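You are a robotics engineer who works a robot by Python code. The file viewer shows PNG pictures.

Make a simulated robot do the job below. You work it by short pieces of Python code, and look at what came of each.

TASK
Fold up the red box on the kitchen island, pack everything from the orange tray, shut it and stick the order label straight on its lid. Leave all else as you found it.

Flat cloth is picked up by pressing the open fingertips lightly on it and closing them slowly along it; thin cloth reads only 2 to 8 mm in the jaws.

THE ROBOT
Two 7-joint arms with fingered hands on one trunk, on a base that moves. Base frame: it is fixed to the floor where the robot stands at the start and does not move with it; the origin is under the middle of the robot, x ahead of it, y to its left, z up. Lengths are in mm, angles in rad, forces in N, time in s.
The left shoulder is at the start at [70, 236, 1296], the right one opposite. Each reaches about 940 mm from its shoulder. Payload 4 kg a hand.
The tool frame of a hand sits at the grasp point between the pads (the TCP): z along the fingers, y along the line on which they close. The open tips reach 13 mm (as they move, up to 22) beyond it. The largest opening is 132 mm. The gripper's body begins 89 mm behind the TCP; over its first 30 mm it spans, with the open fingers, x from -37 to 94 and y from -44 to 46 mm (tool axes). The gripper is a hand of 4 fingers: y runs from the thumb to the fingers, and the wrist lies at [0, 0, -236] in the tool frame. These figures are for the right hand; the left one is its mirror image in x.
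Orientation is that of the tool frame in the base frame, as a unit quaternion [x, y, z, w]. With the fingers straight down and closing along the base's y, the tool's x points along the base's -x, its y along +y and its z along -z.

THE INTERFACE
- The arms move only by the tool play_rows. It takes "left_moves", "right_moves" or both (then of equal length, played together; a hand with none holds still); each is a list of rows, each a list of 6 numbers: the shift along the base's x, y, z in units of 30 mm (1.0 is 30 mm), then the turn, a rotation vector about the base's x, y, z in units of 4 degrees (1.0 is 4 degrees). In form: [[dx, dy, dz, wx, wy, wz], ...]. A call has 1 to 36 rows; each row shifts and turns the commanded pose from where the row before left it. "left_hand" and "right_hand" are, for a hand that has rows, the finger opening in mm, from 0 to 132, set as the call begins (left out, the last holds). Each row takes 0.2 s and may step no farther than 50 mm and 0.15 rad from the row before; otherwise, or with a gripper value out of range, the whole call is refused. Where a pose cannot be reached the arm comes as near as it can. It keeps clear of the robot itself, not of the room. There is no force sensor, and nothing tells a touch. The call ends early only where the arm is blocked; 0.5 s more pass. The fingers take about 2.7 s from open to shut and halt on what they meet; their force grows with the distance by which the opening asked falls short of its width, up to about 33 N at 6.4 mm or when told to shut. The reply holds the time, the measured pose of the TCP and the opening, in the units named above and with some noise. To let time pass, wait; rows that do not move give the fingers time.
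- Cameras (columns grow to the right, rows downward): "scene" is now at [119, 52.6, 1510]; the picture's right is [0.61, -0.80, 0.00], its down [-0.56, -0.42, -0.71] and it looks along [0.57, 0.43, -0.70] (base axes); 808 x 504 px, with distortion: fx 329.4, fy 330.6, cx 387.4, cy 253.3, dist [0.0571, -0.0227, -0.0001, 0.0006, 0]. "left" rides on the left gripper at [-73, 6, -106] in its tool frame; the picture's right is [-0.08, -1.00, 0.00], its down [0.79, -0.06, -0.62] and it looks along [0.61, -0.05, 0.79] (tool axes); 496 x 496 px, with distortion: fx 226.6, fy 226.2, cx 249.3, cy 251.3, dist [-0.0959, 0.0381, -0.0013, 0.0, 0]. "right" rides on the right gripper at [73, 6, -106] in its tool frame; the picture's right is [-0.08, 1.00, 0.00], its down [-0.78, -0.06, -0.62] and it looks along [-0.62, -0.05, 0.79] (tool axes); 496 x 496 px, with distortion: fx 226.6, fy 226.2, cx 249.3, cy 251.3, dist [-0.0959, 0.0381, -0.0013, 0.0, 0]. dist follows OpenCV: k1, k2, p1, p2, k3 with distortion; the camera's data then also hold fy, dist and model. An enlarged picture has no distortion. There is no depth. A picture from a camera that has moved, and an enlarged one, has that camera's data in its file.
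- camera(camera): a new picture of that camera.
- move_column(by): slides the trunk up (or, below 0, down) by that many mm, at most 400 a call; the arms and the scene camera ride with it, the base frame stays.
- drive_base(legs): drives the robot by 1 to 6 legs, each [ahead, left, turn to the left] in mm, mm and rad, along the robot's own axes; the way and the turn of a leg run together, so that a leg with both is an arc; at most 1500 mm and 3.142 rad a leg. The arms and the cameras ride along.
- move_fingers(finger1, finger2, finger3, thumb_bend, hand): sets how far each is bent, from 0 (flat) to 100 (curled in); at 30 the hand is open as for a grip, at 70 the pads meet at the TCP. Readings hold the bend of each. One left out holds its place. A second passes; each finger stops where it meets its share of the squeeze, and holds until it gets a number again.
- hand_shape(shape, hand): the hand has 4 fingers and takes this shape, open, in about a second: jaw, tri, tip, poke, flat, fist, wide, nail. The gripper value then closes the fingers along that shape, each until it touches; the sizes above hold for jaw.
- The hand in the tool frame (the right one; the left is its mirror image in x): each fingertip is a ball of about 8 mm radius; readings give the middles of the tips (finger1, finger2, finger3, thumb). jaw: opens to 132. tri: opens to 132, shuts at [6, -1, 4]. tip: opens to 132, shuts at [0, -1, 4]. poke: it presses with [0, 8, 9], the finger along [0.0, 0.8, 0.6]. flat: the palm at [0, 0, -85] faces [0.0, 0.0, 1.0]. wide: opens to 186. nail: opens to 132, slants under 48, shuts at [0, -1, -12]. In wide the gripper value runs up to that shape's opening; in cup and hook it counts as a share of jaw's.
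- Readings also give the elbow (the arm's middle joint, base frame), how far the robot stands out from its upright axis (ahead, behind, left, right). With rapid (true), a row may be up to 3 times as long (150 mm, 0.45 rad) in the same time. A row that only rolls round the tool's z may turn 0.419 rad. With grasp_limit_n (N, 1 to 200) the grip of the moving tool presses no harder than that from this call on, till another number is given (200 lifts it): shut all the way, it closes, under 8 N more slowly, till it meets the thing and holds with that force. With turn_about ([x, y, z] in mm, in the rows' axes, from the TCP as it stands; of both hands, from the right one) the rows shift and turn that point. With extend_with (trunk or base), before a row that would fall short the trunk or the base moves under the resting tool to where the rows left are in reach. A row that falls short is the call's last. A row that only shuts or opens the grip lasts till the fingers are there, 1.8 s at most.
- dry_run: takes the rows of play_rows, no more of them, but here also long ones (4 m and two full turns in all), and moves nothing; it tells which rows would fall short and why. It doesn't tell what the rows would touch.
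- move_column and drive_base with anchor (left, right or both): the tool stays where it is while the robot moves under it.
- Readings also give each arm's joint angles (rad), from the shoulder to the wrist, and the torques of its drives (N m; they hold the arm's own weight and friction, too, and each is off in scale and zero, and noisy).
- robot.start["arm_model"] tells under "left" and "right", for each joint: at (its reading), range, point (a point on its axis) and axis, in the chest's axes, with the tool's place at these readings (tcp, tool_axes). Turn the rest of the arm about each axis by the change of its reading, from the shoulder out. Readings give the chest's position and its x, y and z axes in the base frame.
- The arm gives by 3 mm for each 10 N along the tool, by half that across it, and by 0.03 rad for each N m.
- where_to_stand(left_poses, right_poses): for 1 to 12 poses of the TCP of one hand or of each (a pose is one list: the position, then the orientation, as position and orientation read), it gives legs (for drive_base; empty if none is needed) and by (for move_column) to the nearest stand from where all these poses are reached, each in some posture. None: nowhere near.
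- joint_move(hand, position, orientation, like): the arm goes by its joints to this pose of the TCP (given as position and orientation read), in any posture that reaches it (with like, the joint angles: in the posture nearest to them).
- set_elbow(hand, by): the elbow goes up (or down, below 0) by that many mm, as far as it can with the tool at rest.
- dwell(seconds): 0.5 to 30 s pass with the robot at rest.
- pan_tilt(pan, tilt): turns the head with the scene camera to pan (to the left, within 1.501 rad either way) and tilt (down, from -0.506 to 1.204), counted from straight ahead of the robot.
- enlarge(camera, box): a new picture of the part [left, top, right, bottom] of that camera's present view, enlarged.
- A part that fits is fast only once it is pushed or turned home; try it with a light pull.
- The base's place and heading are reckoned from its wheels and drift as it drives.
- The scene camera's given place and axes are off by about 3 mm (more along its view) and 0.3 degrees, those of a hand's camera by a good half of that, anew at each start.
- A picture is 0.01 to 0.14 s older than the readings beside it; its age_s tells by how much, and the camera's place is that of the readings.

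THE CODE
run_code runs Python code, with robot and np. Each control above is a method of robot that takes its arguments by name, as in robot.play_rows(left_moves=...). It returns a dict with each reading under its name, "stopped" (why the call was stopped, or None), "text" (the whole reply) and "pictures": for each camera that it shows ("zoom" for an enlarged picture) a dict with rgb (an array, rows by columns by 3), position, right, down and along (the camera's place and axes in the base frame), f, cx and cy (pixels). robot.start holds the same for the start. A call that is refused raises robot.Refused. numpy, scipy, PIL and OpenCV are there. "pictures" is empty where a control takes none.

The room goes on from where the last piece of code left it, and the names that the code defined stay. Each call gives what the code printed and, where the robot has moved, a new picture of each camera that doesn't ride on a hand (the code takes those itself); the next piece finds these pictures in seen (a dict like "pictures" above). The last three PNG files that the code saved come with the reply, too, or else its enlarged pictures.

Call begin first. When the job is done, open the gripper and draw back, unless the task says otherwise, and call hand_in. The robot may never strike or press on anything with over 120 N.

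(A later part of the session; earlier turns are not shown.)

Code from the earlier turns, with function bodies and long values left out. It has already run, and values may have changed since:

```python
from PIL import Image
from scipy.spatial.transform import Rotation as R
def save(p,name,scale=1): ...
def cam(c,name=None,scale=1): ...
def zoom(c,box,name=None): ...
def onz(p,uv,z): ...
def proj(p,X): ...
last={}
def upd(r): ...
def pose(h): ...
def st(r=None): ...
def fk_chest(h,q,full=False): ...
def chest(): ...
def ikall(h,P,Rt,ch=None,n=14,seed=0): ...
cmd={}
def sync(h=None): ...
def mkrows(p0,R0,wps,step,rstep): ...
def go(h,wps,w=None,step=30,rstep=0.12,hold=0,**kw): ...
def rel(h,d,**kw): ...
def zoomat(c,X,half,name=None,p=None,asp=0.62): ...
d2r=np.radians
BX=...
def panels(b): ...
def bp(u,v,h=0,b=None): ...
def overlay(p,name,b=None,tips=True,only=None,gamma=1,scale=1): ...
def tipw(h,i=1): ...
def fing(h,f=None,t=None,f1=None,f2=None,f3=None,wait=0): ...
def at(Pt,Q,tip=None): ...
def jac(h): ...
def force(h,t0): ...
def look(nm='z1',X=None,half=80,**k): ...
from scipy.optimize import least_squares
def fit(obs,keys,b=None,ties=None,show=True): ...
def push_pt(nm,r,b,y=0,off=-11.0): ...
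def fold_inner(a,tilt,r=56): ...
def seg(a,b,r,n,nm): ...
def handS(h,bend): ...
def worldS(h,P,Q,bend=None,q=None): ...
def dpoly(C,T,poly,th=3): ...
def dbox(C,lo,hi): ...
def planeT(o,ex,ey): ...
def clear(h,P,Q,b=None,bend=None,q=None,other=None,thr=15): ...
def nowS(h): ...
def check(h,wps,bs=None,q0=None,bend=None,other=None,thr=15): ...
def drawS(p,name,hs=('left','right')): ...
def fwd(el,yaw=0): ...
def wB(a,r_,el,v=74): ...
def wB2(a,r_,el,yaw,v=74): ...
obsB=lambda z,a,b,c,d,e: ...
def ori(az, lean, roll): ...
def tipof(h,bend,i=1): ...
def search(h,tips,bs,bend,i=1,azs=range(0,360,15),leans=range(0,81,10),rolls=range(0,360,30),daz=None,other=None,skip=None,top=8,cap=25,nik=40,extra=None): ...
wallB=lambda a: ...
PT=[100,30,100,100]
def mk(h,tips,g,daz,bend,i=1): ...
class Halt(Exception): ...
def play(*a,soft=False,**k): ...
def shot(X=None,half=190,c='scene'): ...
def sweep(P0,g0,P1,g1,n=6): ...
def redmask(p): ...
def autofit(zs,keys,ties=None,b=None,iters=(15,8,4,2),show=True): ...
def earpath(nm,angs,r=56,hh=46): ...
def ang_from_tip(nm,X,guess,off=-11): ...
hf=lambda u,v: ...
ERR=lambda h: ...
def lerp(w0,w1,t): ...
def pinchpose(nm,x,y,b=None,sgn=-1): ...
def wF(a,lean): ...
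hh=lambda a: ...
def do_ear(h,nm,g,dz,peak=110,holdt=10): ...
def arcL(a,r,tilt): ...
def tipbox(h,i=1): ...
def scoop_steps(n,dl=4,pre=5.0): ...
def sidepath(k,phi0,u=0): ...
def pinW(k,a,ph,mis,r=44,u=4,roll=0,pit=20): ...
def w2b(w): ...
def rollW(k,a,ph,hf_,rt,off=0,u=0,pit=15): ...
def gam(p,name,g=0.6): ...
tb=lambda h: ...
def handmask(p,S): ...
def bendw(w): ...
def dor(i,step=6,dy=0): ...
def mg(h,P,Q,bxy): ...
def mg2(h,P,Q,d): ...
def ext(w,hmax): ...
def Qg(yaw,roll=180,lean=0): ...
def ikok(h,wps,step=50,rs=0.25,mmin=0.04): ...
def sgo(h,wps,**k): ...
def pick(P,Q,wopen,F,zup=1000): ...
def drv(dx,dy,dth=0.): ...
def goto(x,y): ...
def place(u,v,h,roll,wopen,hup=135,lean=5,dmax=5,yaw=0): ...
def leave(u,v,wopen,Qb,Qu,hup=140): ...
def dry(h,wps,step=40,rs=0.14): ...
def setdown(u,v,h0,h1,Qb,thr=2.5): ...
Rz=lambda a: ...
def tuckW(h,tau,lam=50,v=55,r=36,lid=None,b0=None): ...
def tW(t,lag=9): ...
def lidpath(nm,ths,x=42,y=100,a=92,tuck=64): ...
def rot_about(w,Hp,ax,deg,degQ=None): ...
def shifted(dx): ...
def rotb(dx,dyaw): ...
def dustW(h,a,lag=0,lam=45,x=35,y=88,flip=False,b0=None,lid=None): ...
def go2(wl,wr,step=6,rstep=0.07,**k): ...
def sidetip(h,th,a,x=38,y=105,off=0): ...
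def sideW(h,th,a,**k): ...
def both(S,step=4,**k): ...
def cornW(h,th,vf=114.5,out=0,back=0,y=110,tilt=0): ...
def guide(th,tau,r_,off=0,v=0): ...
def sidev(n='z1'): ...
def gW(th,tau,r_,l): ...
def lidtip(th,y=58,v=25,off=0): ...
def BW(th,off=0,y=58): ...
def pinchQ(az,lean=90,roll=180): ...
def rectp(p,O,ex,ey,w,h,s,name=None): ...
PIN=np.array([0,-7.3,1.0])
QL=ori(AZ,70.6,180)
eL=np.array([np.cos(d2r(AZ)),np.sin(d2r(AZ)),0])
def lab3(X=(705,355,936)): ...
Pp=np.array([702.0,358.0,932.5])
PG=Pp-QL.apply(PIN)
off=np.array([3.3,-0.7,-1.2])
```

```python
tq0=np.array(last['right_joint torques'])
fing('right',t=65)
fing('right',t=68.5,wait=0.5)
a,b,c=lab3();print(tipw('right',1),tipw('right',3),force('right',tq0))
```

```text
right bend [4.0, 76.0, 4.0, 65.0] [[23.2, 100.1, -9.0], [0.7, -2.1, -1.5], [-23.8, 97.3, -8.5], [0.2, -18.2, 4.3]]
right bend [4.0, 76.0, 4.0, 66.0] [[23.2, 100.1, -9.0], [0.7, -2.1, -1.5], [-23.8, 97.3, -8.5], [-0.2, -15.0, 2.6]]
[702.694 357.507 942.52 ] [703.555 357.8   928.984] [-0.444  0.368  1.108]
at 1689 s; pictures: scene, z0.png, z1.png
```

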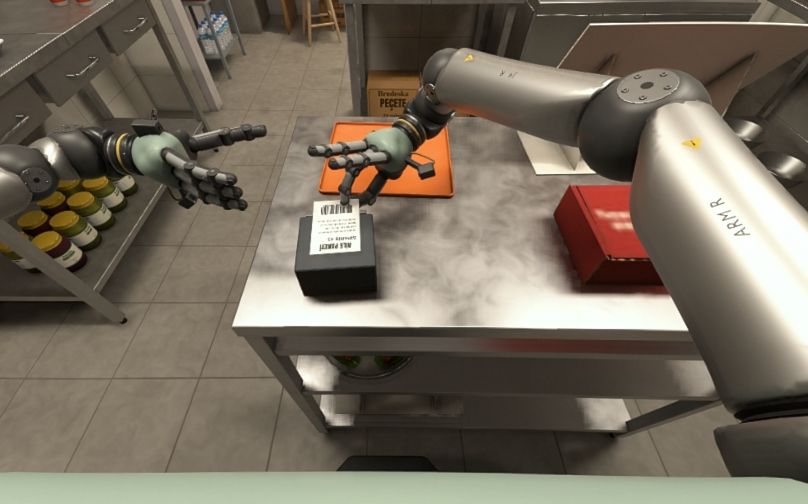

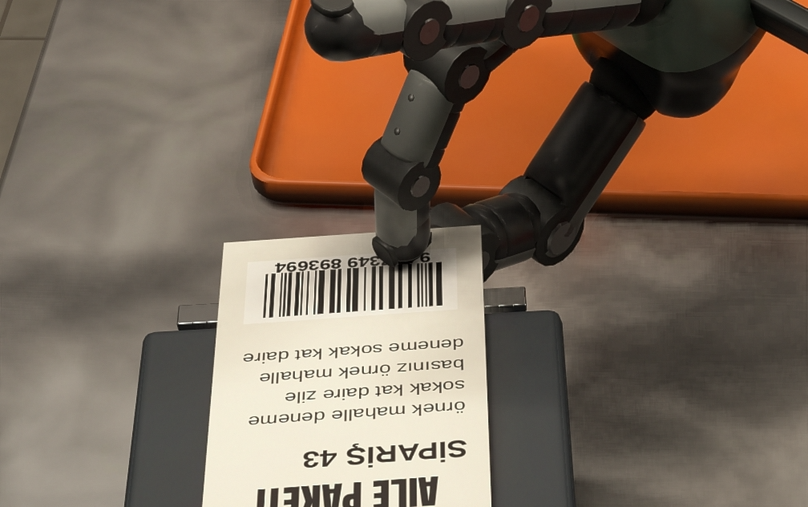

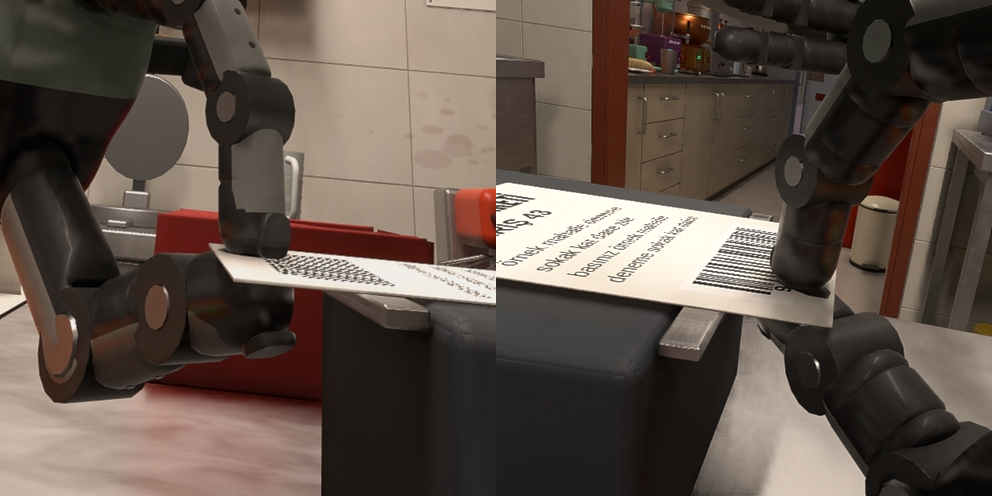

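```python
for i in range(3):
    rel('right',[0,0,4],step=2,hold=1,quiet=True);print(pose('right')[0],force('right',tq0).round(1),last['right_bend'])
a,b,c=lab3();pl=cam('left');Image.fromarray(pl['rgb'][::-1,::-1]).resize((744,744),Image.LANCZOS).save('l.png')
```

```text
[702.2 359.1 947. ] [-0.9 -0.2 -0.7] [4.0, 76.0, 4.0, 66.0]
[701.9 359.4 951.4] [-0.7  1.3  0. ] [4.0, 76.0, 4.0, 66.0]
[703.3 360.2 955.2] [-0.3  0.3  0.2] [4.0, 76.0, 4.0, 66.0]
at 1691 s; pictures: scene, z0.png, z1.png, l.png
```

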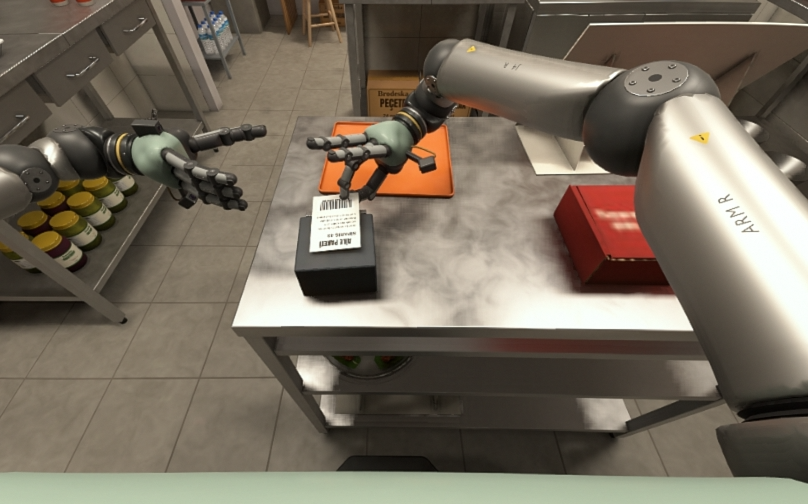

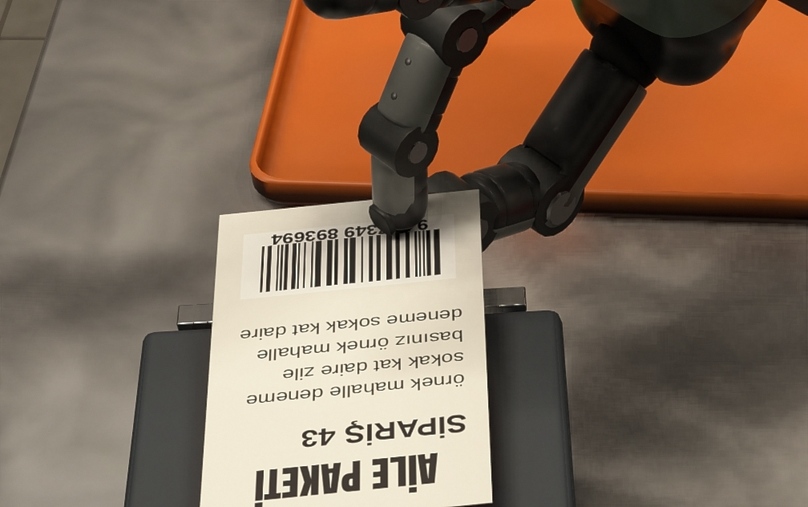

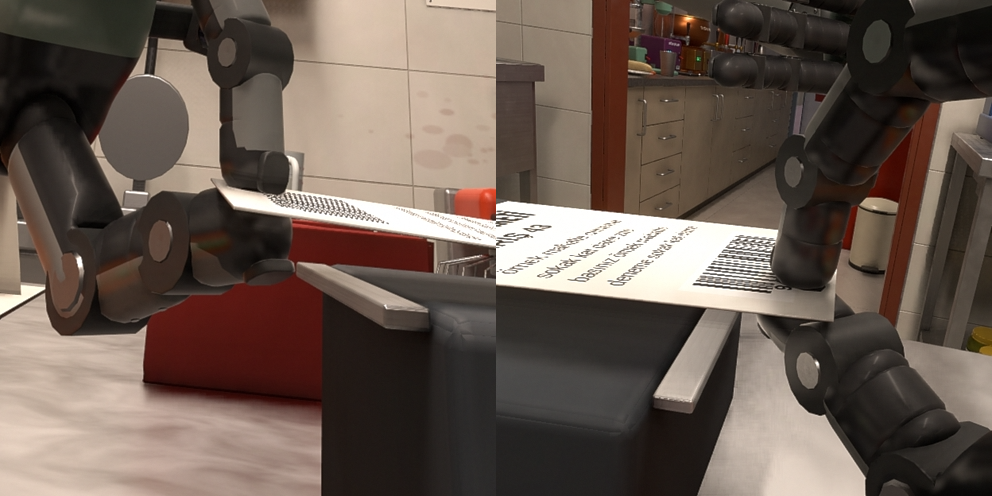

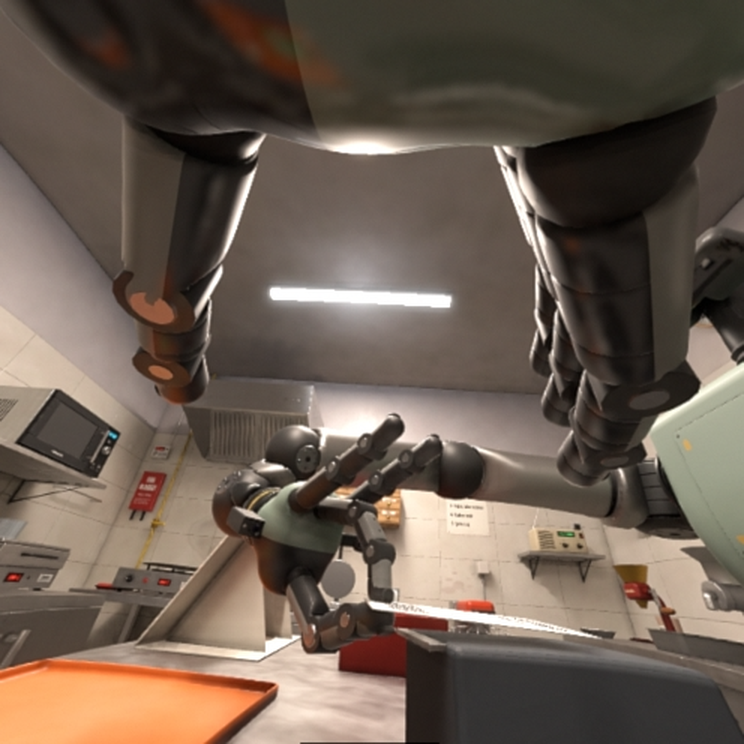

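```python
rel('right',[0,0,20],step=3,quiet=True);print(force('right',tq0).round(1))
rel('right',[0,0,35],step=5,hold=2)
a=zoomat('scene',[660,365,990],80,'z0');b=zoomat('left',[660,365,990],110);c=cam('right')
Image.fromarray(np.hstack([b['rgb'][::-1,::-1],np.rot90(c['rgb'])])).save('z1.png');print(last['right_bend'],last['right_fingertips'])
```

```text
[-1.  -0.7  1. ]
t=1694.6 stopped=None
 left p=[714.4, 500.2, 1015.5] y=[-1.   -0.01  0.  ] z=[ 0.   -1.   -0.03] w=132.2 jaw
 right p=[703.9, 359.1, 1012.9] y=[-0.23  0.24  0.94] z=[-0.67  0.67 -0.33] w=102.2 fingers
   right err [ 5.  -0.6  1. ] [-0.1  0.3  0.1] q [ 1.78  0.12 -1.96  0.88 -0.9   1.64  0.51]
[4.0, 76.0, 4.0, 66.0] [[23.2, 100.1, -9.0], [0.7, -2.1, -1.5], [-23.8, 97.3, -8.5], [-0.2, -15.0, 2.6]]
at 1695 s; pictures: scene, z0.png, z1.png
```

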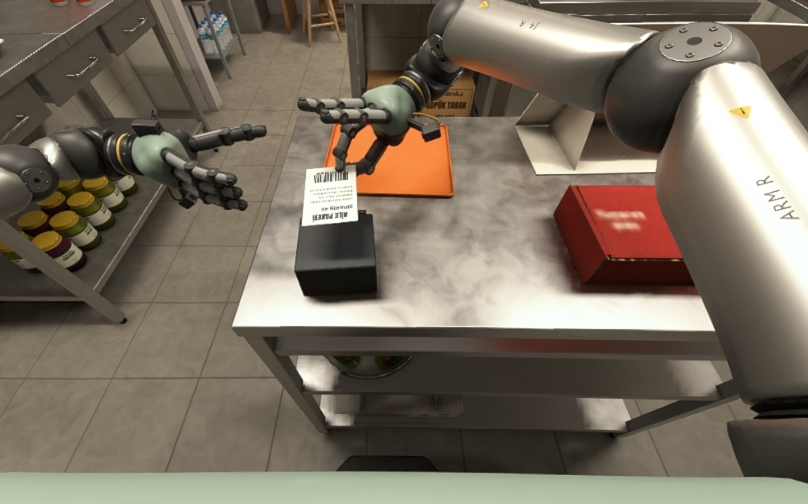

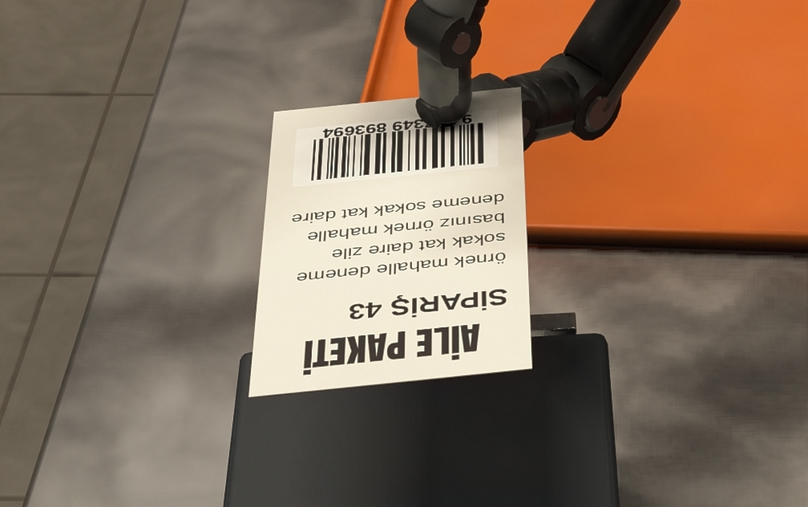

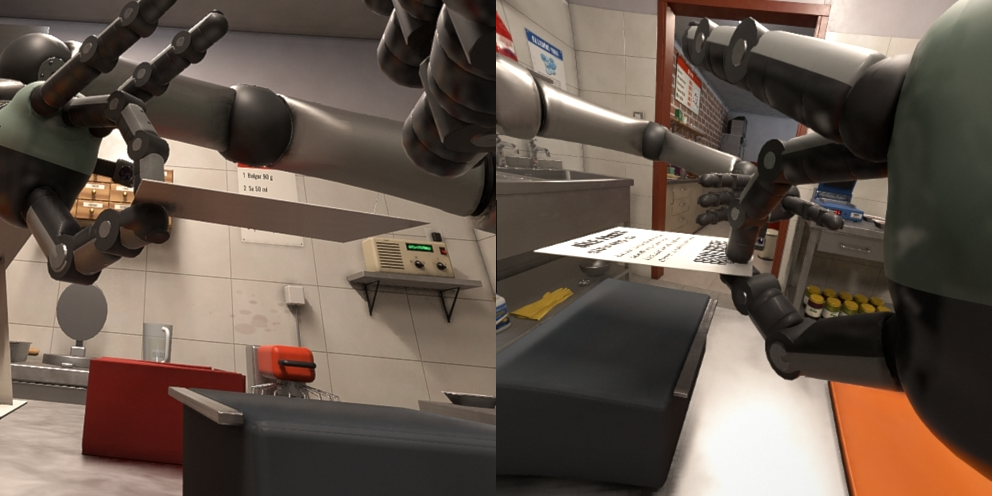

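```python
LW,LH=75.5,113.3
# label frame: +X toward barcode end, +Y to FL side, +Z up (printed side)
LC={'FL':[LH/2,LW/2,0],'FR':[LH/2,-LW/2,0],'NR':[-LH/2,-LW/2,0],'NL':[-LH/2,LW/2,0]}
def labfit(obs,x0):
    def res(x):
        Rl=R.from_rotvec(x[3:]);return np.concatenate([(proj(p,x[:3]+Rl.apply(LC[k]))[0]-uv)*np.linalg.norm(x[:3]-p['position'])/p['f'] for p,k,uv in obs])
    s=least_squares(res,x0);return s.x[:3],R.from_rotvec(s.x[3:]),s.fun
fl=lambda u,v:(495-u,495-v)
r9=lambda u,v:(495-v,u-496)
obs=[(a,'FL',(274,111)),(a,'FR',(521,87)),(a,'NR',(532,369)),(a,'NL',(248,397)),(b,'FL',fl(141,179)),(b,'NL',fl(430,223)),(b,'NR',fl(343,242)),(c,'NR',r9(533,251)),(c,'NL',r9(627,228)),(c,'FR',r9(752,277))]
for ob in (obs,obs[:4],obs[4:]):
    Pl,Rl,f=labfit(ob,np.r_[660,368,1000,0,0,0.08]);print(Pl.round(1),Rl.as_euler('ZYX',degrees=True).round(1),f.round(1))
Pl,Rl,f=labfit(obs,np.r_[660,368,1000,0,0,0.08])
P_,Q_=pose('right');LinH=(Q_.inv().apply(Pl-P_),Q_.inv()*Rl);print(LinH[0],LinH[1].as_matrix().round(3))
print('pinch in label',Rl.inv().apply((tipw('right',1)+tipw('right',3))/2-Pl))
```

```text
[ 656.7  368.8 1000.6] [ 3.7 -3.6 -5. ] [-1.6  1.  -1.9  0.3 -4.1  1.8 -3.3  2.1  3.2  0.8  5.9 -0.1  2.4  1.3 -1.  -2.4 -1.4 -5.8  0.  -2.1]
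[ 657.3  366.  1001.7] [ 4.6 -2.8 -3.5] [-0.1  0.   0.1 -0.  -0.   0.   0.  -0. ]
[655.7 373.3 999.2] [ 4.2 -2.9 -4.6] [ 1.5  0.2  1.2  0.2  0.2  0.9 -0.4  2.7 -0.9 -4.8  0.3 -2.5]
[26.413  1.484 42.102] [[-0.748 -0.663 -0.006]
 [-0.155  0.167  0.974]
 [-0.645  0.73  -0.228]]
pinch in label [ 47.932 -14.635  -0.17 ]
at 1695 s; pictures: none, as the robot has not moved
```

```python
print({k:v for k,v in last.items() if k not in('pictures','text') and 'left_' not in k and 'right_' not in k})
Pl,Rl,f=labfit(obs[:4],np.r_[660,368,1000,0,0,0.08])
Rl=R.from_euler('ZYX',[4.4,-2.9,-4.0],degrees=True)
pinw=(tipw('right',1)+tipw('right',3))/2
Pl=pinw-Rl.apply([47.5,-13,0])
LinH=(Q_.inv().apply(Pl-P_),Q_.inv()*Rl)
def labT(alpha,dz=0,du=0,dv=0,dyaw=0):
    A=bp(-LH/2+du,20+dv,75.7);B=bp(LH/2+du,20+dv,71.3);X=(B-A)/np.linalg.norm(B-A)
    Y=np.cross([0,0,1.],X);Y/=np.linalg.norm(Y);Z=np.cross(X,Y)
    Rr=R.from_euler('z',dyaw,degrees=True)*R.from_matrix(np.c_[X,Y,Z])*R.from_euler('y',-alpha,degrees=True)
    return A+[0,0,dz]+Rr.apply([LH/2,0,0]),Rr
def handfor(P,Rr):
    Q=Rr*LinH[1].inv();return P-Q.apply(LinH[0]),Q
BR=[4,76,4,66]
for al in(10,12,14,16,18):
    P,Q=handfor(*labT(al));z=Q.apply([0,0,1]);print(al,P.round(),'az',np.degrees(np.arctan2(-z[1],-z[0])).round(),'lean',np.degrees(np.arccos(-z[2])).round(),clear('right',P,Q,bend=BR))
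```

```text
{'stopped': None, 'time_s': 1694.6, 'trunk travel left (down, up)': [-602.0, 338.0], 'robot x, y, heading': [162.6, 285.0, -0.005], 'stands out': [763.0, 288.0, 624.0, 328.0], 'chest position': [169.7, 284.8, 1119.9], 'chest axes': [[1.0, -0.001, -0.004], [0.001, 1.0, -0.0016], [0.004, 0.0016, 1.0]], 'head pan, tilt': [0.0, 0.902], 'right hand out of reach, approached as far as the arm can': 'row 1', "right joints allow a turn about the tool's z of": [2.967, -5.585], "left joints allow a turn about the tool's z of": [3.316, -4.014], 'left hand out of reach, approached as far as the arm can': 'row 7 (row 7: joint 3, 7 at its end (1 is at the shoulder); short by 10.0 mm and 0.14 rad)'}
10 [ 625. -172.  961.] az 128.0 lean 71.0 F/thp:-10 lid/thm:-6 tuck/thm:-6
12 [ 626. -172.  965.] az 128.0 lean 69.0 F/thp:-10 lid/thm:-2 tuck/thm:-1
14 [ 627. -172.  968.] az 127.0 lean 68.0 F/thp:-5 lid/thm:2 tuck/thm:3
16 [ 628. -172.  972.] az 126.0 lean 67.0 F/thp:-0 lid/thm:7 tuck/thm:8
18 [ 629. -172.  975.] az 126.0 lean 66.0 F/thp:5 lid/thm:11 tuck/thp:12
at 1695 s; pictures: none, as the robot has not moved
```

```python
PR_,QR_=handfor(*labT(17))
Pl_,Rl_=labT(17);pinP=Pl_+Rl_.apply([-LH/2+9,0,8.5]);print(pinP)
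def chs(x,y,hd,z):
    C=R.from_euler('z',hd,degrees=True).as_matrix();return (np.array([x,y,z])+C@[7,0,0],C)
tipL=tipof('left',PT);print(tipL)
import itertools,time
t0=time.time();out=[]
for x,y,hd,z in itertools.product((30,100),(150,250,350),(-15,-30,-45),(1230,1330)):
    ch=chs(x,y,hd,z);o=ikall('right',PR_,QR_,ch,n=5)
    if not o or o[0][0]<0.2:continue
    qr=o[0][1]
    best=None
    for az,le,ro in((90,45,180),(75,45,180),(100,50,180),(90,45,90),(90,45,0)):
        PL_,QL_=at(pinP,ori(az,le,ro),tipL);ol=ikall('left',PL_,QL_,ch,n=3)
        if ol and (best is None or ol[0][0]>best[0]):best=(round(ol[0][0],2),az,le,ro)
    out.append((x,y,hd,z,round(o[0][0],2),best))
for o in out:print(o)
print(time.time()-t0)
```

```text
[ 719.389 -185.087  949.514]
[ 0. 74.  5.]
(30, 150, -30, 1230, np.float64(0.21), (np.float64(0.93), 100, 50, 180))
(30, 150, -30, 1330, np.float64(0.35), (np.float64(1.01), 100, 50, 180))
(30, 250, -15, 1230, np.float64(0.22), (np.float64(0.28), 100, 50, 180))
(30, 250, -15, 1330, np.float64(0.36), None)
(30, 250, -30, 1230, np.float64(0.37), (np.float64(0.81), 100, 50, 180))
(30, 250, -30, 1330, np.float64(0.51), (np.float64(0.7), 100, 50, 180))
(30, 250, -45, 1230, np.float64(0.33), (np.float64(0.95), 100, 50, 180))
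(30, 250, -45, 1330, np.float64(0.25), (np.float64(1.08), 100, 50, 180))
(30, 350, -15, 1230, np.float64(0.46), None)
(30, 350, -15, 1330, np.float64(0.59), None)
(30, 350, -30, 1230, np.float64(0.58), (np.float64(0.39), 100, 50, 180))
(30, 350, -30, 1330, np.float64(0.72), None)
(30, 350, -45, 1230, np.float64(0.45), (np.float64(0.91), 100, 50, 180))
(30, 350, -45, 1330, np.float64(0.35), (np.float64(0.8), 100, 50, 180))
(100, 150, -45, 1230, np.float64(0.23), (np.float64(0.8), 75, 45, 180))
(100, 150, -45, 1330, np.float64(0.25), (np.float64(0.9), 90, 45, 180))
(100, 250, -15, 1330, np.float64(0.21), (np.float64(0.35), 100, 50, 180))
(100, 250, -30, 1230, np.float64(0.24), (np.float64(0.88), 100, 50, 180))
(100, 250, -30, 1330, np.float64(0.36), (np.float64(0.81), 100, 50, 180))
(100, 250, -45, 1230, np.float64(0.4), (np.float64(0.85), 100, 50, 180))
(100, 250, -45, 1330, np.float64(0.43), (np.float64(1.02), 100, 50, 180))
(100, 350, -15, 1230, np.float64(0.37), None)
(100, 350, -15, 1330, np.float64(0.34), None)
(100, 350, -30, 1230, np.float64(0.47), (np.float64(0.56), 100, 50, 180))
(100, 350, -30, 1330, np.float64(0.61), (np.float64(0.44), 100, 50, 180))
(100, 350, -45, 1230, np.float64(0.6), (np.float64(0.92), 100, 50, 180))
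(100, 350, -45, 1330, np.float64(0.57), (np.float64(0.92), 100, 50, 180))
12.013365030288696
at 1695 s; pictures: none, as the robot has not moved
```

```python
ch=chs(70,340,-36,1300)
o=ikall('right',PR_,QR_,ch,n=8);print([(round(a[0],2),a[1].round(2),a[2].round()) for a in o[:2]])
qr=o[0][1]
def worldS2(h,P,Q,bend,q,ch):
    C,r,n=worldS(h,P,Q,bend)
    pts=ch[0]+fk_chest(h,q,True)[2]@ch[1].T
    A=seg(pts[5],pts[4],44,3,'wr5')+seg(pts[4],pts[3],48,9,'fore')+seg(pts[3],pts[1],60,7,'upper')
    return np.vstack([C,[a[0] for a in A]]),np.r_[r,[a[1] for a in A]],n+[a[2] for a in A]
SR=worldS2('right',PR_,QR_,BR,qr,ch)
BL=[64,64,64,70]
for az,le,ro in((100,45,90),(85,45,90),(70,45,90),(70,35,90),(60,45,90),(70,45,110),(70,45,70)):
    Qq=ori(az,le,ro);lo=min((0,2),key=lambda i:Qq.apply(tipof('left',BL,i))[2])
    PL_,QL_=at(pinP,Qq,tipof('left',BL,lo));ol=ikall('left',PL_,QL_,ch,n=5)
    if not ol:print(az,le,ro,None);continue
    SL=worldS2('left',PL_,QL_,BL,ol[0][1],ch)
    D=np.linalg.norm(SL[0][:,None]-SR[0][None],axis=2)-SL[1][:,None]-SR[1][None];i,j=np.unravel_index(D.argmin(),D.shape)
    print(az,le,ro,lo,round(ol[0][0],2),ol[0][1].round(2),'gap',D.min().round(),SL[2][i],SR[2][j],clear('left',PL_,QL_,bend=BL))
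```

```text
[(np.float64(0.63), array([ 1.06,  0.33, -1.58,  1.43,  0.39, -1.38,  1.13]), array([ 181., -137., 1135.])), (np.float64(0.62), array([ 1.09,  0.34, -1.59,  1.44,  0.28, -1.38,  1.24]), array([ 182., -141., 1142.]))]
100 45 90 2 0.38 [ 1.3  -0.02 -1.19  0.47 -0.76 -0.1   2.59] gap -15.0 palm f1m lid/f3tip:6
85 45 90 2 0.15 [ 1.16 -0.25  0.4   0.32 -0.38 -0.99  0.86] gap 3.0 palm f1m lid/f3tip:6
70 45 90 None
70 35 90 None
60 45 90 None
70 45 110 None
70 45 70 None
at 1695 s; pictures: none, as the robot has not moved
```

```python
BR=[56,76,56,66]
for x,y,hd,z in((90,320,-45,1260),(70,280,-45,1260),(50,260,-40,1270),(60,300,-55,1260)):
    ch=chs(x,y,hd,z);o=ikall('right',PR_,QR_,ch,n=8);qr=o[0][1];print(x,y,hd,z,'R',round(o[0][0],2),qr.round(2))
    SR=worldS2('right',PR_,QR_,BR,qr,ch)
    for az,le,ro in((90,45,90),(75,45,90),(75,55,90),(60,45,90),(75,35,90)):
        Qq=ori(az,le,ro);lo=min((0,2),key=lambda i:Qq.apply(tipof('left',BL,i))[2])
        PL_,QL_=at(pinP,Qq,tipof('left',BL,lo));ol=ikall('left',PL_,QL_,ch,n=5)
        if not ol:print('  ',az,le,ro,None);continue
        SL=worldS2('left',PL_,QL_,BL,ol[0][1],ch)
        D=np.linalg.norm(SL[0][:,None]-SR[0][None],axis=2)-SL[1][:,None]-SR[1][None];i,j=np.unravel_index(D.argmin(),D.shape)
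        print('  ',az,le,ro,lo,round(ol[0][0],2),ol[0][1].round(2),'gap',D.min().round(),SL[2][i],SR[2][j],clear('left',PL_,QL_,bend=BL,thr=25))
```

```text
90 320 -45 1260 R 0.58 [ 1.12  0.17 -1.57  1.45  0.18 -1.42  1.24]
   90 45 90 2 0.42 [ 1.17  0.38 -0.92  1.01 -0.99 -0.26  2.58] gap -16.0 thp f1d lid/f3tip:6 B/f3m:23
   75 45 90 2 0.48 [ 1.36  0.36 -1.26  0.78 -0.98  0.2   2.46] gap -7.0 thp f1d lid/f3tip:6 B/f3m:22
   75 55 90 2 0.44 [ 1.3   0.49 -1.34  0.96 -0.73  0.32  2.56] gap -0.0 thm f1tip lid/f3tip:6 lid/f3m:14 B/f3m:20
   60 45 90 2 0.3 [ 1.51  0.13 -1.85  0.34 -0.85  0.9   2.39] gap 6.0 thm f1tip lid/f3tip:6 B/f3m:21
   75 35 90 2 0.31 [ 1.1  -0.1   0.37  0.62 -0.97 -1.34  1.37] gap -15.0 thp f1d lid/f3tip:6 B/f3d:23
70 280 -45 1260 R 0.47 [ 1.13  0.07 -1.59  1.39  0.15 -1.46  1.29]
   90 45 90 2 0.38 [ 1.15  0.5  -0.94  1.12 -1.   -0.21  2.62] gap -16.0 thp f1d lid/f3tip:6 B/f3m:23
   75 45 90 2 0.46 [ 1.33  0.48 -1.23  0.9  -1.    0.2   2.45] gap -7.0 thp f1d lid/f3tip:6 B/f3m:22
   75 55 90 2 0.46 [ 1.28  0.59 -1.31  1.04 -0.75  0.34  2.54] gap -0.0 thm f1tip lid/f3tip:6 lid/f3m:14 B/f3m:20
   60 45 90 2 0.46 [ 1.51  0.29 -1.71  0.5  -0.97  0.78  2.28] gap 6.0 thm f1tip lid/f3tip:6 B/f3m:21
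   75 35 90 2 0.32 [ 1.07 -0.08  0.51  0.7  -1.12 -1.45  1.41] gap -15.0 thp f1d lid/f3tip:6 B/f3d:23
50 260 -40 1270 R 0.5 [ 1.13  0.1  -1.6   1.38  0.17 -1.5   1.31]
   90 45 90 2 0.45 [ 1.21  0.4  -1.03  0.96 -0.97 -0.11  2.55] gap -16.0 thp f1d lid/f3tip:6 B/f3m:23
   75 45 90 2 0.54 [ 1.42  0.34 -1.47  0.72 -0.91  0.41  2.46] gap -7.0 thp f1d lid/f3tip:6 B/f3m:22
   75 55 90 2 0.51 [ 1.33  0.45 -1.42  0.86 -0.74  0.46  2.49] gap -0.0 thm f1tip lid/f3tip:6 lid/f3m:14 B/f3m:20
   60 45 90 2 0.29 [ 1.18 -0.11  0.8   0.43 -0.53 -1.53  0.45] gap 6.0 thm f1tip lid/f3tip:6 B/f3m:21
   75 35 90 2 0.24 [ 1.51  0.06 -1.59  0.27 -1.11  0.49  2.32] gap -15.0 thp f1d lid/f3tip:6 B/f3d:23
60 300 -55 1260 R 0.22 [ 1.11 -0.18 -1.57  1.12  0.15 -1.27  1.2 ]
   90 45 90 2 0.37 [ 1.03  0.69 -0.76  1.22 -1.04 -0.25  2.64] gap -16.0 thp f1d lid/f3tip:6 B/f3m:23
   75 45 90 2 0.4 [ 1.21  0.7  -1.03  1.01 -1.06  0.11  2.44] gap -7.0 thp f1d lid/f3tip:6 B/f3m:22
   75 55 90 2 0.55 [ 1.1   0.79 -1.    1.12 -0.87  0.23  2.45] gap -0.0 thm f1tip lid/f3tip:6 lid/f3m:14 B/f3m:20
   60 45 90 2 0.39 [ 1.45  0.57 -1.47  0.66 -1.08  0.58  2.2 ] gap 6.0 thm f1tip lid/f3tip:6 B/f3m:21
   75 35 90 2 0.25 [ 0.95 -0.16  0.7   1.11 -0.36 -1.7   0.64] gap -20.0 fore wr5 lid/f3tip:6 B/f3d:23
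at 1695 s; pictures: none, as the robot has not moved
```

```python
ch=chs(60,270,-42,1265);o=ikall('right',PR_,QR_,ch,n=8);qr=o[0][1];print(o[0][0],qr)
out=[]
SRs={f1:worldS2('right',PR_,QR_,[f1,76,56,66],qr,ch) for f1 in(56,66)}
cands=[([52,52,76,100],2,az,le,ro) for az in(60,70,80) for le in(45,55) for ro in(75,90,105)]
cands+=[([30,100,100,100],0,az,le,ro) for az in(90,105,120) for le in(45,55) for ro in(-70,-90,-110)]
cands+=[([50,100,100,100],0,az,le,ro) for az in(75,90,105) for le in(45,55) for ro in(-70,-90,-110)]
for BL,lo,az,le,ro in cands:
    Qq=ori(az,le,ro);PL_,QL_=at(pinP,Qq,tipof('left',BL,lo));ol=ikall('left',PL_,QL_,ch,n=3)
    if not ol or ol[0][0]<0.25:continue
    SL=worldS2('left',PL_,QL_,BL,ol[0][1],ch)
    for f1,SR in SRs.items():
        D=np.linalg.norm(SL[0][:,None]-SR[0][None],axis=2)-SL[1][:,None]-SR[1][None];i,j=np.unravel_index(D.argmin(),D.shape)
        out.append((round(D.min()),f1,BL,az,le,ro,round(ol[0][0],2),ol[0][1].round(2),SL[2][i],SR[2][j],clear('left',PL_,QL_,bend=BL,thr=20)))
out.sort(key=lambda a:-a[0])
for o in [o for o in out if o[1]==56][:22]:print(*o)
```

```text
0.49803092146265215 [ 1.133  0.097 -1.594  1.394  0.16  -1.488  1.306]
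57 56 [30, 100, 100, 100] 90 55 -90 0.7 [ 1.47  0.45 -1.86  0.78 -0.3   0.49 -0.13] f1m f1tip lid/f1tip:6
57 56 [30, 100, 100, 100] 90 55 -110 0.75 [ 1.42  0.48 -1.79  0.78 -0.33  0.48  0.14] f1m f1tip lid/cam:6 B/cam:6 R/cam:6 R1/cam:8 dR/cam:8 eBR/cam:9 R2/cam:9
56 56 [30, 100, 100, 100] 90 45 -110 0.61 [ 1.5   0.37 -1.9   0.65 -0.51  0.53  0.15] f1m f1tip lid/f1tip:6
55 56 [30, 100, 100, 100] 90 45 -90 0.57 [ 1.54  0.31 -1.98  0.6  -0.47  0.58 -0.11] f1m f1tip lid/f1tip:6
55 56 [30, 100, 100, 100] 90 55 -70 0.65 [ 1.53  0.45 -1.92  0.84 -0.28  0.46 -0.4 ] f1m f1tip lid/f1tip:6
54 56 [30, 100, 100, 100] 90 45 -70 0.52 [ 1.59  0.29 -2.04  0.64 -0.43  0.57 -0.37] f1m f1tip lid/f1tip:6
52 56 [30, 100, 100, 100] 105 55 -90 0.77 [ 1.47  0.6  -1.8   1.13 -0.32  0.06  0.02] f1m f1tip lid/f1tip:6 R1/cam:17 R/cam:18 R2/cam:18 B/cam:20 dR/cam:20
52 56 [30, 100, 100, 100] 105 55 -110 0.85 [ 1.39  0.64 -1.71  1.15 -0.33  0.04  0.29] f1m f1tip R1/cam:0 R/cam:2 R2/cam:3 lid/cam:6 dR/cam:6 eBR/cam:6 B/cam:14
51 56 [30, 100, 100, 100] 105 45 -90 0.71 [ 1.56  0.48 -1.85  0.97 -0.53  0.15  0.06] f1m f1tip lid/f1tip:6
51 56 [30, 100, 100, 100] 105 45 -110 0.79 [ 1.5   0.54 -1.78  1.04 -0.54  0.1   0.35] f1m f1tip lid/f1tip:6
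50 56 [30, 100, 100, 100] 105 55 -70 0.71 [ 1.53  0.57 -1.86  1.13 -0.32  0.05 -0.26] f1m f1tip lid/f1tip:6
49 56 [30, 100, 100, 100] 105 45 -70 0.81 [ 1.51  0.44 -1.67  0.91 -0.66  0.09 -0.39] f1m f1tip lid/f1tip:6
49 56 [50, 100, 100, 100] 75 55 -70 0.58 [ 1.51  0.36 -1.98  0.67 -0.24  0.77 -0.52] f1m f1tip lid/f1tip:6
46 56 [50, 100, 100, 100] 75 55 -90 0.5 [ 1.46  0.32 -1.94  0.53 -0.3   0.83 -0.25] f1m f1tip lid/f1tip:6
45 56 [50, 100, 100, 100] 75 45 -70 0.45 [ 1.57  0.23 -2.12  0.53 -0.37  0.83 -0.5 ] f1m f1tip lid/f1tip:6
45 56 [50, 100, 100, 100] 75 55 -110 0.42 [ 1.46  0.31 -2.15  0.51  0.01  0.87  0.37] f1m f1tip lid/f1tip:6 B/cam:15 R/cam:17 R1/cam:17 dR/cam:18 R2/cam:18 eBR/cam:19
44 56 [30, 100, 100, 100] 120 55 -90 0.82 [ 1.45  0.65 -1.74  1.33 -0.38 -0.32  0.19] f1m f1tip lid/f1tip:6 R1/cam:16 R/cam:18 R2/cam:18
43 56 [30, 100, 100, 100] 120 45 -90 0.77 [ 1.55  0.54 -1.8   1.19 -0.6  -0.18  0.3 ] f1p f1tip lid/f1tip:6
43 56 [50, 100, 100, 100] 75 45 -90 0.33 [ 1.51  0.17 -2.11  0.36 -0.4   0.91 -0.21] f1m f1tip lid/f1tip:6
42 56 [30, 100, 100, 100] 120 45 -70 0.78 [ 1.51  0.49 -1.66  1.11 -0.68 -0.21 -0.12] f1p f1tip lid/f1tip:6
42 56 [30, 100, 100, 100] 120 55 -70 0.73 [ 1.54  0.6  -1.83  1.31 -0.39 -0.3  -0.07] f1p f1tip lid/f1tip:6
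42 56 [50, 100, 100, 100] 75 45 -110 0.27 [ 1.48  0.16 -2.13  0.3  -0.37  0.95  0.14] f1m f1tip lid/f1tip:6
at 1695 s; pictures: none, as the robot has not moved
```

```python
sync('left')
rel('right',[0,-20,40],step=8,quiet=True)
wl=[(np.array([730,620,1090.]),ori(120,55,-100))]
check('left',mkrows(*cmd['left'],wl,60,0.3),thr=30,other=nowS('right'))
sgo('left',wl,step=20,rstep=0.1)
upd(robot.move_column(by=145));sync();st();print(chest()[0])
fing('left',f1=30,f2=100,f3=100);fing('left',t=100)
ST=(60,270,-42)
def tocur(P,Q,S=ST):
    b=last['robot x, y, heading'];Rr=R.from_euler('z',np.degrees(b[2])-S[2],degrees=True)
    return Rr.apply(np.array(P)-[S[0],S[1],0])+[b[0],b[1],0],Rr*Q
Pc,Qc=tocur(PR_+[0,0,200],QR_);print(Pc)
wr=[(np.array([760,290,1190.]),ori(280,70,180)),(np.array([850,250,1190.]),ori(240,69,180)),(np.array([890,280,1185.]),ori(200,68,180)),(Pc,Qc)]
qs=check('right',mkrows(*cmd['right'],wr,90,0.35),thr=70,other=nowS('left'))
r=dry('right',wr);pr=cam('right','r')
```

```text
0 [ 720.  540. 1040.] ik0/0.00 [ 1.73  1.38 -1.76  1.71 -0.34  1.03 -0.23] m0.80 | 
1 [ 725.  580. 1065.] ik0/0.00 [ 1.95  1.42 -1.74  1.74 -0.73  0.86 -0.22] m0.74 | 
2 [ 730.  620. 1090.] ik0/0.00 [ 2.11  1.39 -1.7   1.7  -1.08  0.7  -0.2 ] m0.39 | 
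t=1699.2 stopped=None
 left p=[728.3, 618.0, 1091.3] y=[-0.81 -0.57  0.14] z=[ 0.41 -0.71 -0.57] w=132.2 jaw
 right p=[701.1, 337.9, 1051.7] y=[-0.23  0.24  0.94] z=[-0.67  0.66 -0.33] w=102.2 fingers
   left err [-1.7 -2.   1.3] [-0.1 -0.2 -0.4] q [ 2.08  1.4  -1.65  1.72 -1.08  0.7  -0.19]
t=1701.6 stopped=None
 left p=[730.0, 618.1, 1235.0] y=[-0.81 -0.57  0.14] z=[ 0.41 -0.71 -0.57] w=132.2 jaw
 right p=[703.4, 340.1, 1196.7] y=[-0.23  0.24  0.94] z=[-0.67  0.66 -0.33] w=102.2 fingers
[ 168.5  284.7 1266. ]
left bend [30.0, 63.0, 63.0, 31.0] [[-22.6, 74.5, 4.7], [-0.4, 17.8, 7.6], [23.7, 17.6, 8.6], [0.0, -75.3, 4.4]]
left bend [30.0, 81.0, 89.0, 68.0] [[-22.6, 74.5, 4.7], [0.4, -6.0, -12.8], [22.8, -20.6, -21.1], [-0.1, -14.5, 4.8]]
[ 881.206  332.954 1173.487]
0 [ 732.  315. 1193.] ik0/0.00 [ 1.67  0.37 -1.49  1.03 -1.23  1.2   0.52] m0.24 | 
1 [ 760.  290. 1190.] ik0/0.00 [ 1.4   0.56 -1.04  1.31 -1.18  0.74  0.81] m0.29 | 
2 [ 805.  270. 1190.] ik0/0.00 [ 1.25  0.66 -0.87  1.52 -1.02  0.39  1.09] m0.44 | 
3 [ 850.  250. 1190.] ik0/0.00 [ 1.18  0.7  -0.82  1.67 -0.9   0.02  1.29] m0.57 | 
4 [ 870.  265. 1188.] ik0/0.00 [ 1.17  0.63 -0.86  1.81 -0.84 -0.47  1.52] m0.63 | 
5 [ 890.  280. 1185.] ik0/0.00 [ 1.22  0.46 -0.94  1.79 -0.88 -0.95  1.74] m0.58 | 
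6 [ 886.  306. 1179.] ik0/0.00 [ 1.22  0.18 -0.9   1.64 -1.2  -1.36  1.97] m0.27 | 
7 [ 881.  333. 1173.] ik0/0.00 [ 1.19 -0.12 -0.8   1.36 -1.34 -1.77  2.03] m0.13 | 
19 every row is in reach
right fingertips at the last pose, as now bent (base frame): [[917.0, 369.0, 1262.0], [877.0, 332.0, 1172.0], [912.0, 324.0, 1270.0], [876.0, 329.0, 1159.0]]
at 1704 s; pictures: scene, r.png
```

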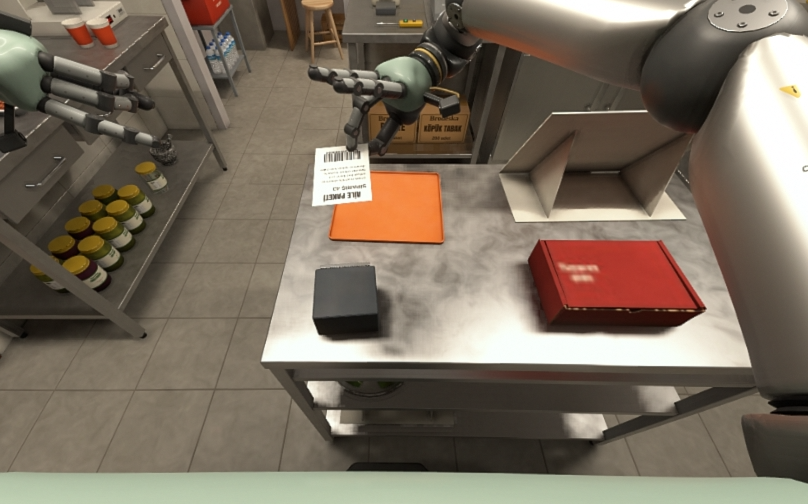

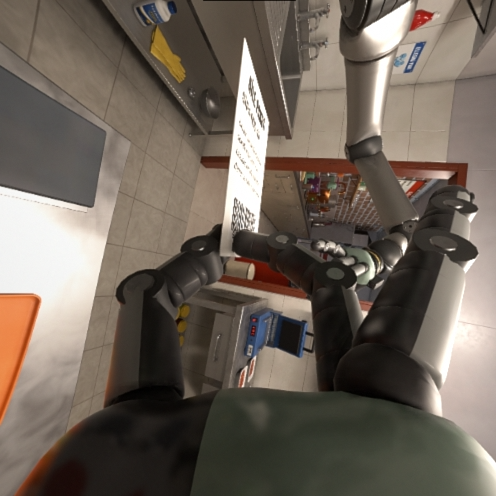

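```python
go('right',wr,step=15,rstep=0.07)
print(last['left_bend'],last['right_bend'],last['right_fingertips'],last['stands out'])
pr=cam('right','r')
```

```text
t=1712.6 stopped=None
 left p=[729.6, 617.8, 1235.0] y=[-0.81 -0.57  0.14] z=[ 0.41 -0.71 -0.57] w=55.6 fingers
 right p=[881.5, 332.0, 1173.0] y=[0.43 0.13 0.89] z=[ 0.9  -0.19 -0.4 ] w=102.1 fingers
   right err [ 0.3 -1.  -0.5] [-0.4  0.2  0.2] q [ 1.15 -0.11 -0.78  1.42 -1.31 -1.79  1.97]
[30.0, 86.0, 100.0, 83.0] [4.0, 76.0, 3.0, 66.0] [[23.2, 100.1, -9.0], [0.7, -2.1, -1.5], [-22.8, 100.1, -9.3], [-0.2, -15.0, 2.6]] [763.0, 288.0, 639.0, 296.0]
at 1713 s; pictures: scene, r.png
```

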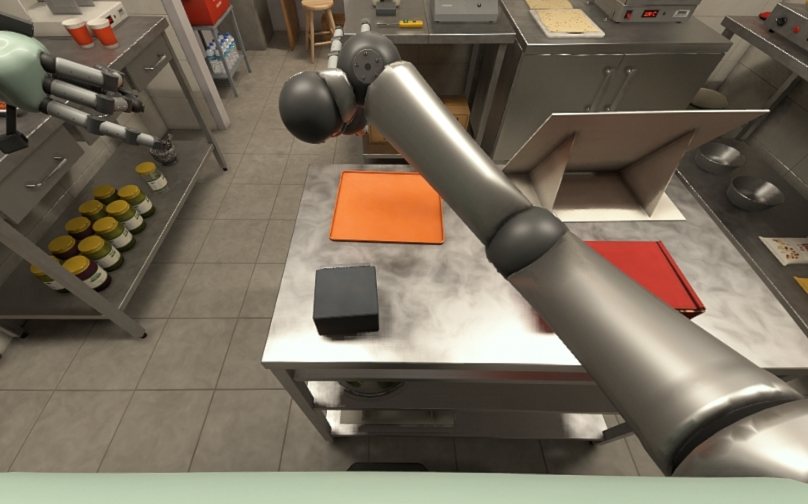

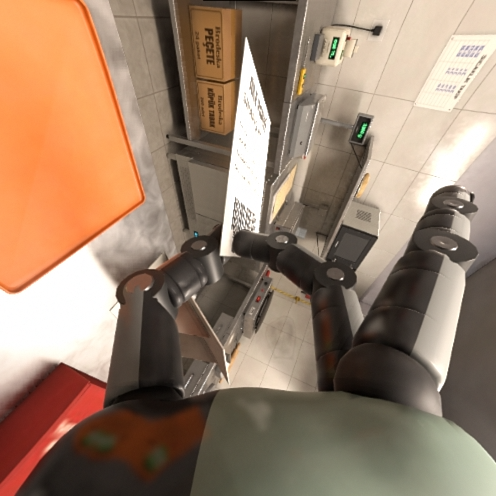

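```python
r=upd(robot.drive_base(legs=[[-102.,-15.,0.],[0.,0.,float(d2r(-42)+0.005)]]));sync();print(r['stopped'],last['robot x, y, heading']);st()
print(last['right_elbow'] if 'right_elbow' in last else [k for k in last if 'elbow' in k])
pr=cam('right','r')
```

```text
None [67.4, 269.2, -0.724]
t=1715.8 stopped=None
 left p=[710.4, 148.0, 1236.2] y=[-0.98  0.1   0.14] z=[-0.17 -0.8  -0.57] w=55.6 fingers
 right p=[633.6, -168.6, 1174.5] y=[ 0.41 -0.18  0.89] z=[ 0.55 -0.74 -0.4 ] w=102.1 fingers
[244.3, -121.3, 1150.0]
at 1716 s; pictures: scene, r.png
```

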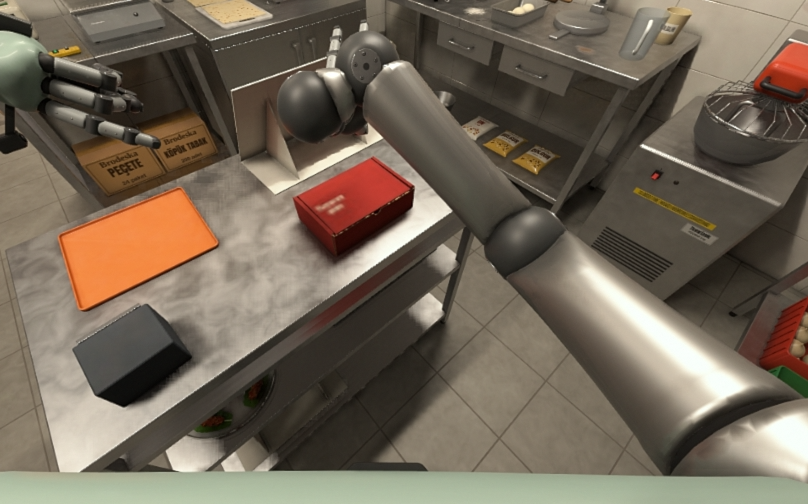

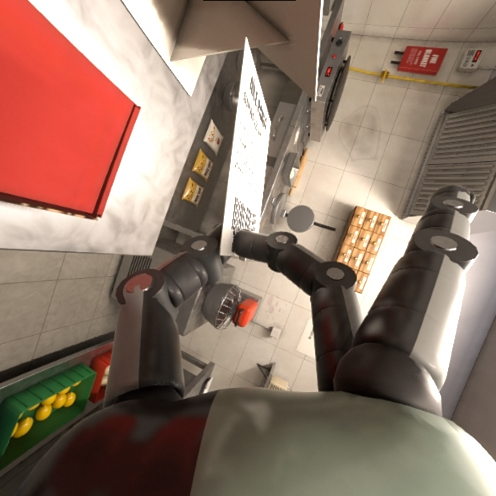

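```python
zs=shot(half=78);save(zs,'z0')
b0=dict(BX);autofit(zs,['x','y','yaw'])
overlay(zs,'z1',only=['lid','F','L','R','L1','R1','B'],gamma=0.7)
pl=cam('left','l',1.3)
print({k:(T@np.array([[*p,0,1.] for p in poly]).T)[:3].T.round(1) for k,(T,poly) in panels(BX).items() if k in('lid','L1','R1')})
```

```text
{'x': 669.2, 'y': -158.8, 'yaw': -180.4} n 136 med 0.78 inl 0.67
{'lid': array([[ 752. ,  -47.9,  933.4],
       [ 598.1,  -46.8,  928.8],
       [ 596.5, -269.8,  928.8],
       [ 750.4, -270.9,  933.4]]), 'L1': array([[ 744.4, -280.4,  934.9],
       [ 744.4, -273.4,  934.9],
       [ 592.4, -272.3,  934.9],
       [ 592.4, -279.3,  934.9]]), 'R1': array([[594.1, -37.3, 934.9],
       [594.1, -44.3, 934.9],
       [746.1, -45.4, 934.9],
       [746.1, -38.4, 934.9]])}
at 1716 s; pictures: z0.png, z1.png, l.png
```

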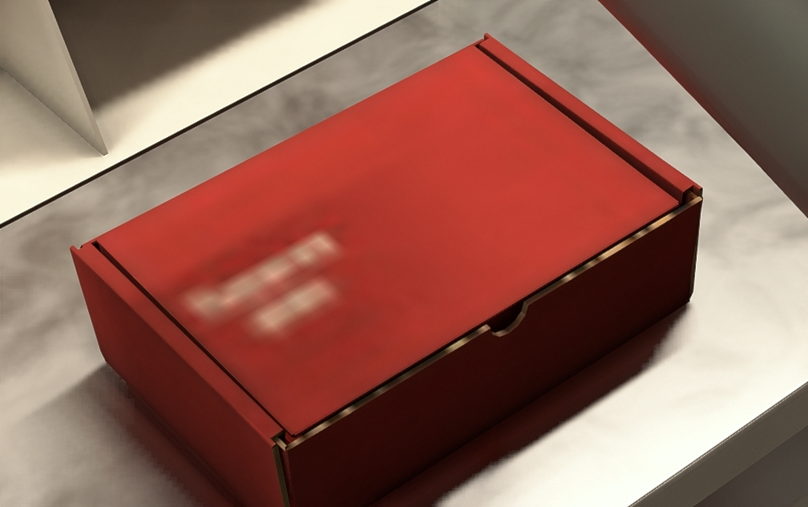

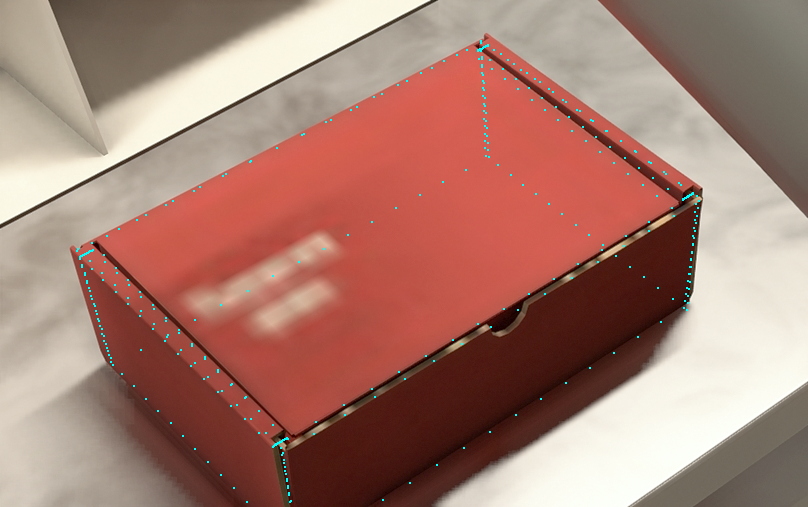

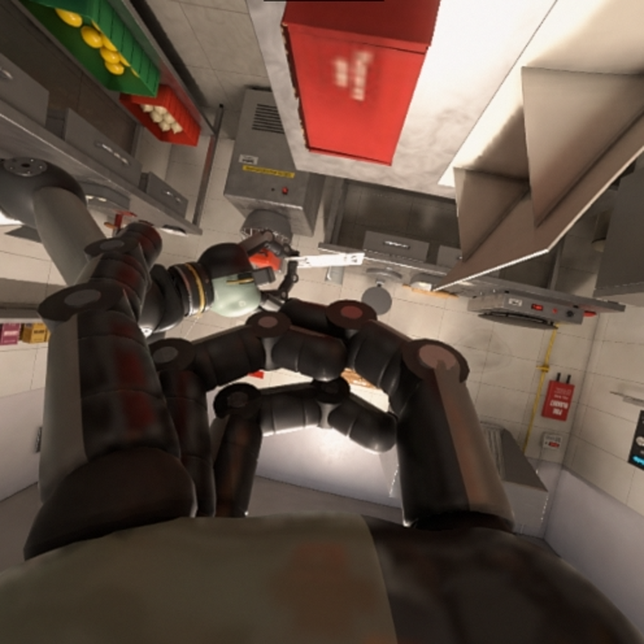

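```python
fing('left',t=55,wait=0.5);fing('left',f2=100,wait=1)
zl=zoomat('left',bp(0,0,73),85,'z1')
zr=zoom('right',[0,40,200,240],'z2')
for nm,uv,z_ in(('BL',(98,242),939),('BR',(478,44),939),('FR',(680,203),933),('FL',(292,434),933)):
    X=onz(zs,uv,z_);print(nm,X.round(1),proj(zl,X).round(),proj(zr,X).round())
```

```text
left bend [30.0, 100.0, 100.0, 44.0] [[-22.6, 74.5, 4.7], [-0.1, -21.6, -43.4], [22.6, -22.2, -44.5], [0.2, -24.4, -1.6]]
left bend [30.0, 100.0, 100.0, 44.0] [[-22.6, 74.5, 4.7], [-0.1, -21.6, -43.4], [22.6, -22.2, -44.5], [0.2, -24.4, -1.6]]
BL [744.8 -48.2 939. ] [[401. 128.]] [[-1059. -1124.]]
BR [ 744.2 -273.6  939. ] [[329. 365.]] [[332. 170.]]
FR [ 593.1 -271.4  933. ] [[162. 326.]] [[231. 428.]]
FL [596.  -48.1 933. ] [[119.  70.]] [[-1310.    56.]]
at 1719 s; pictures: scene, z1.png, z2.png
```

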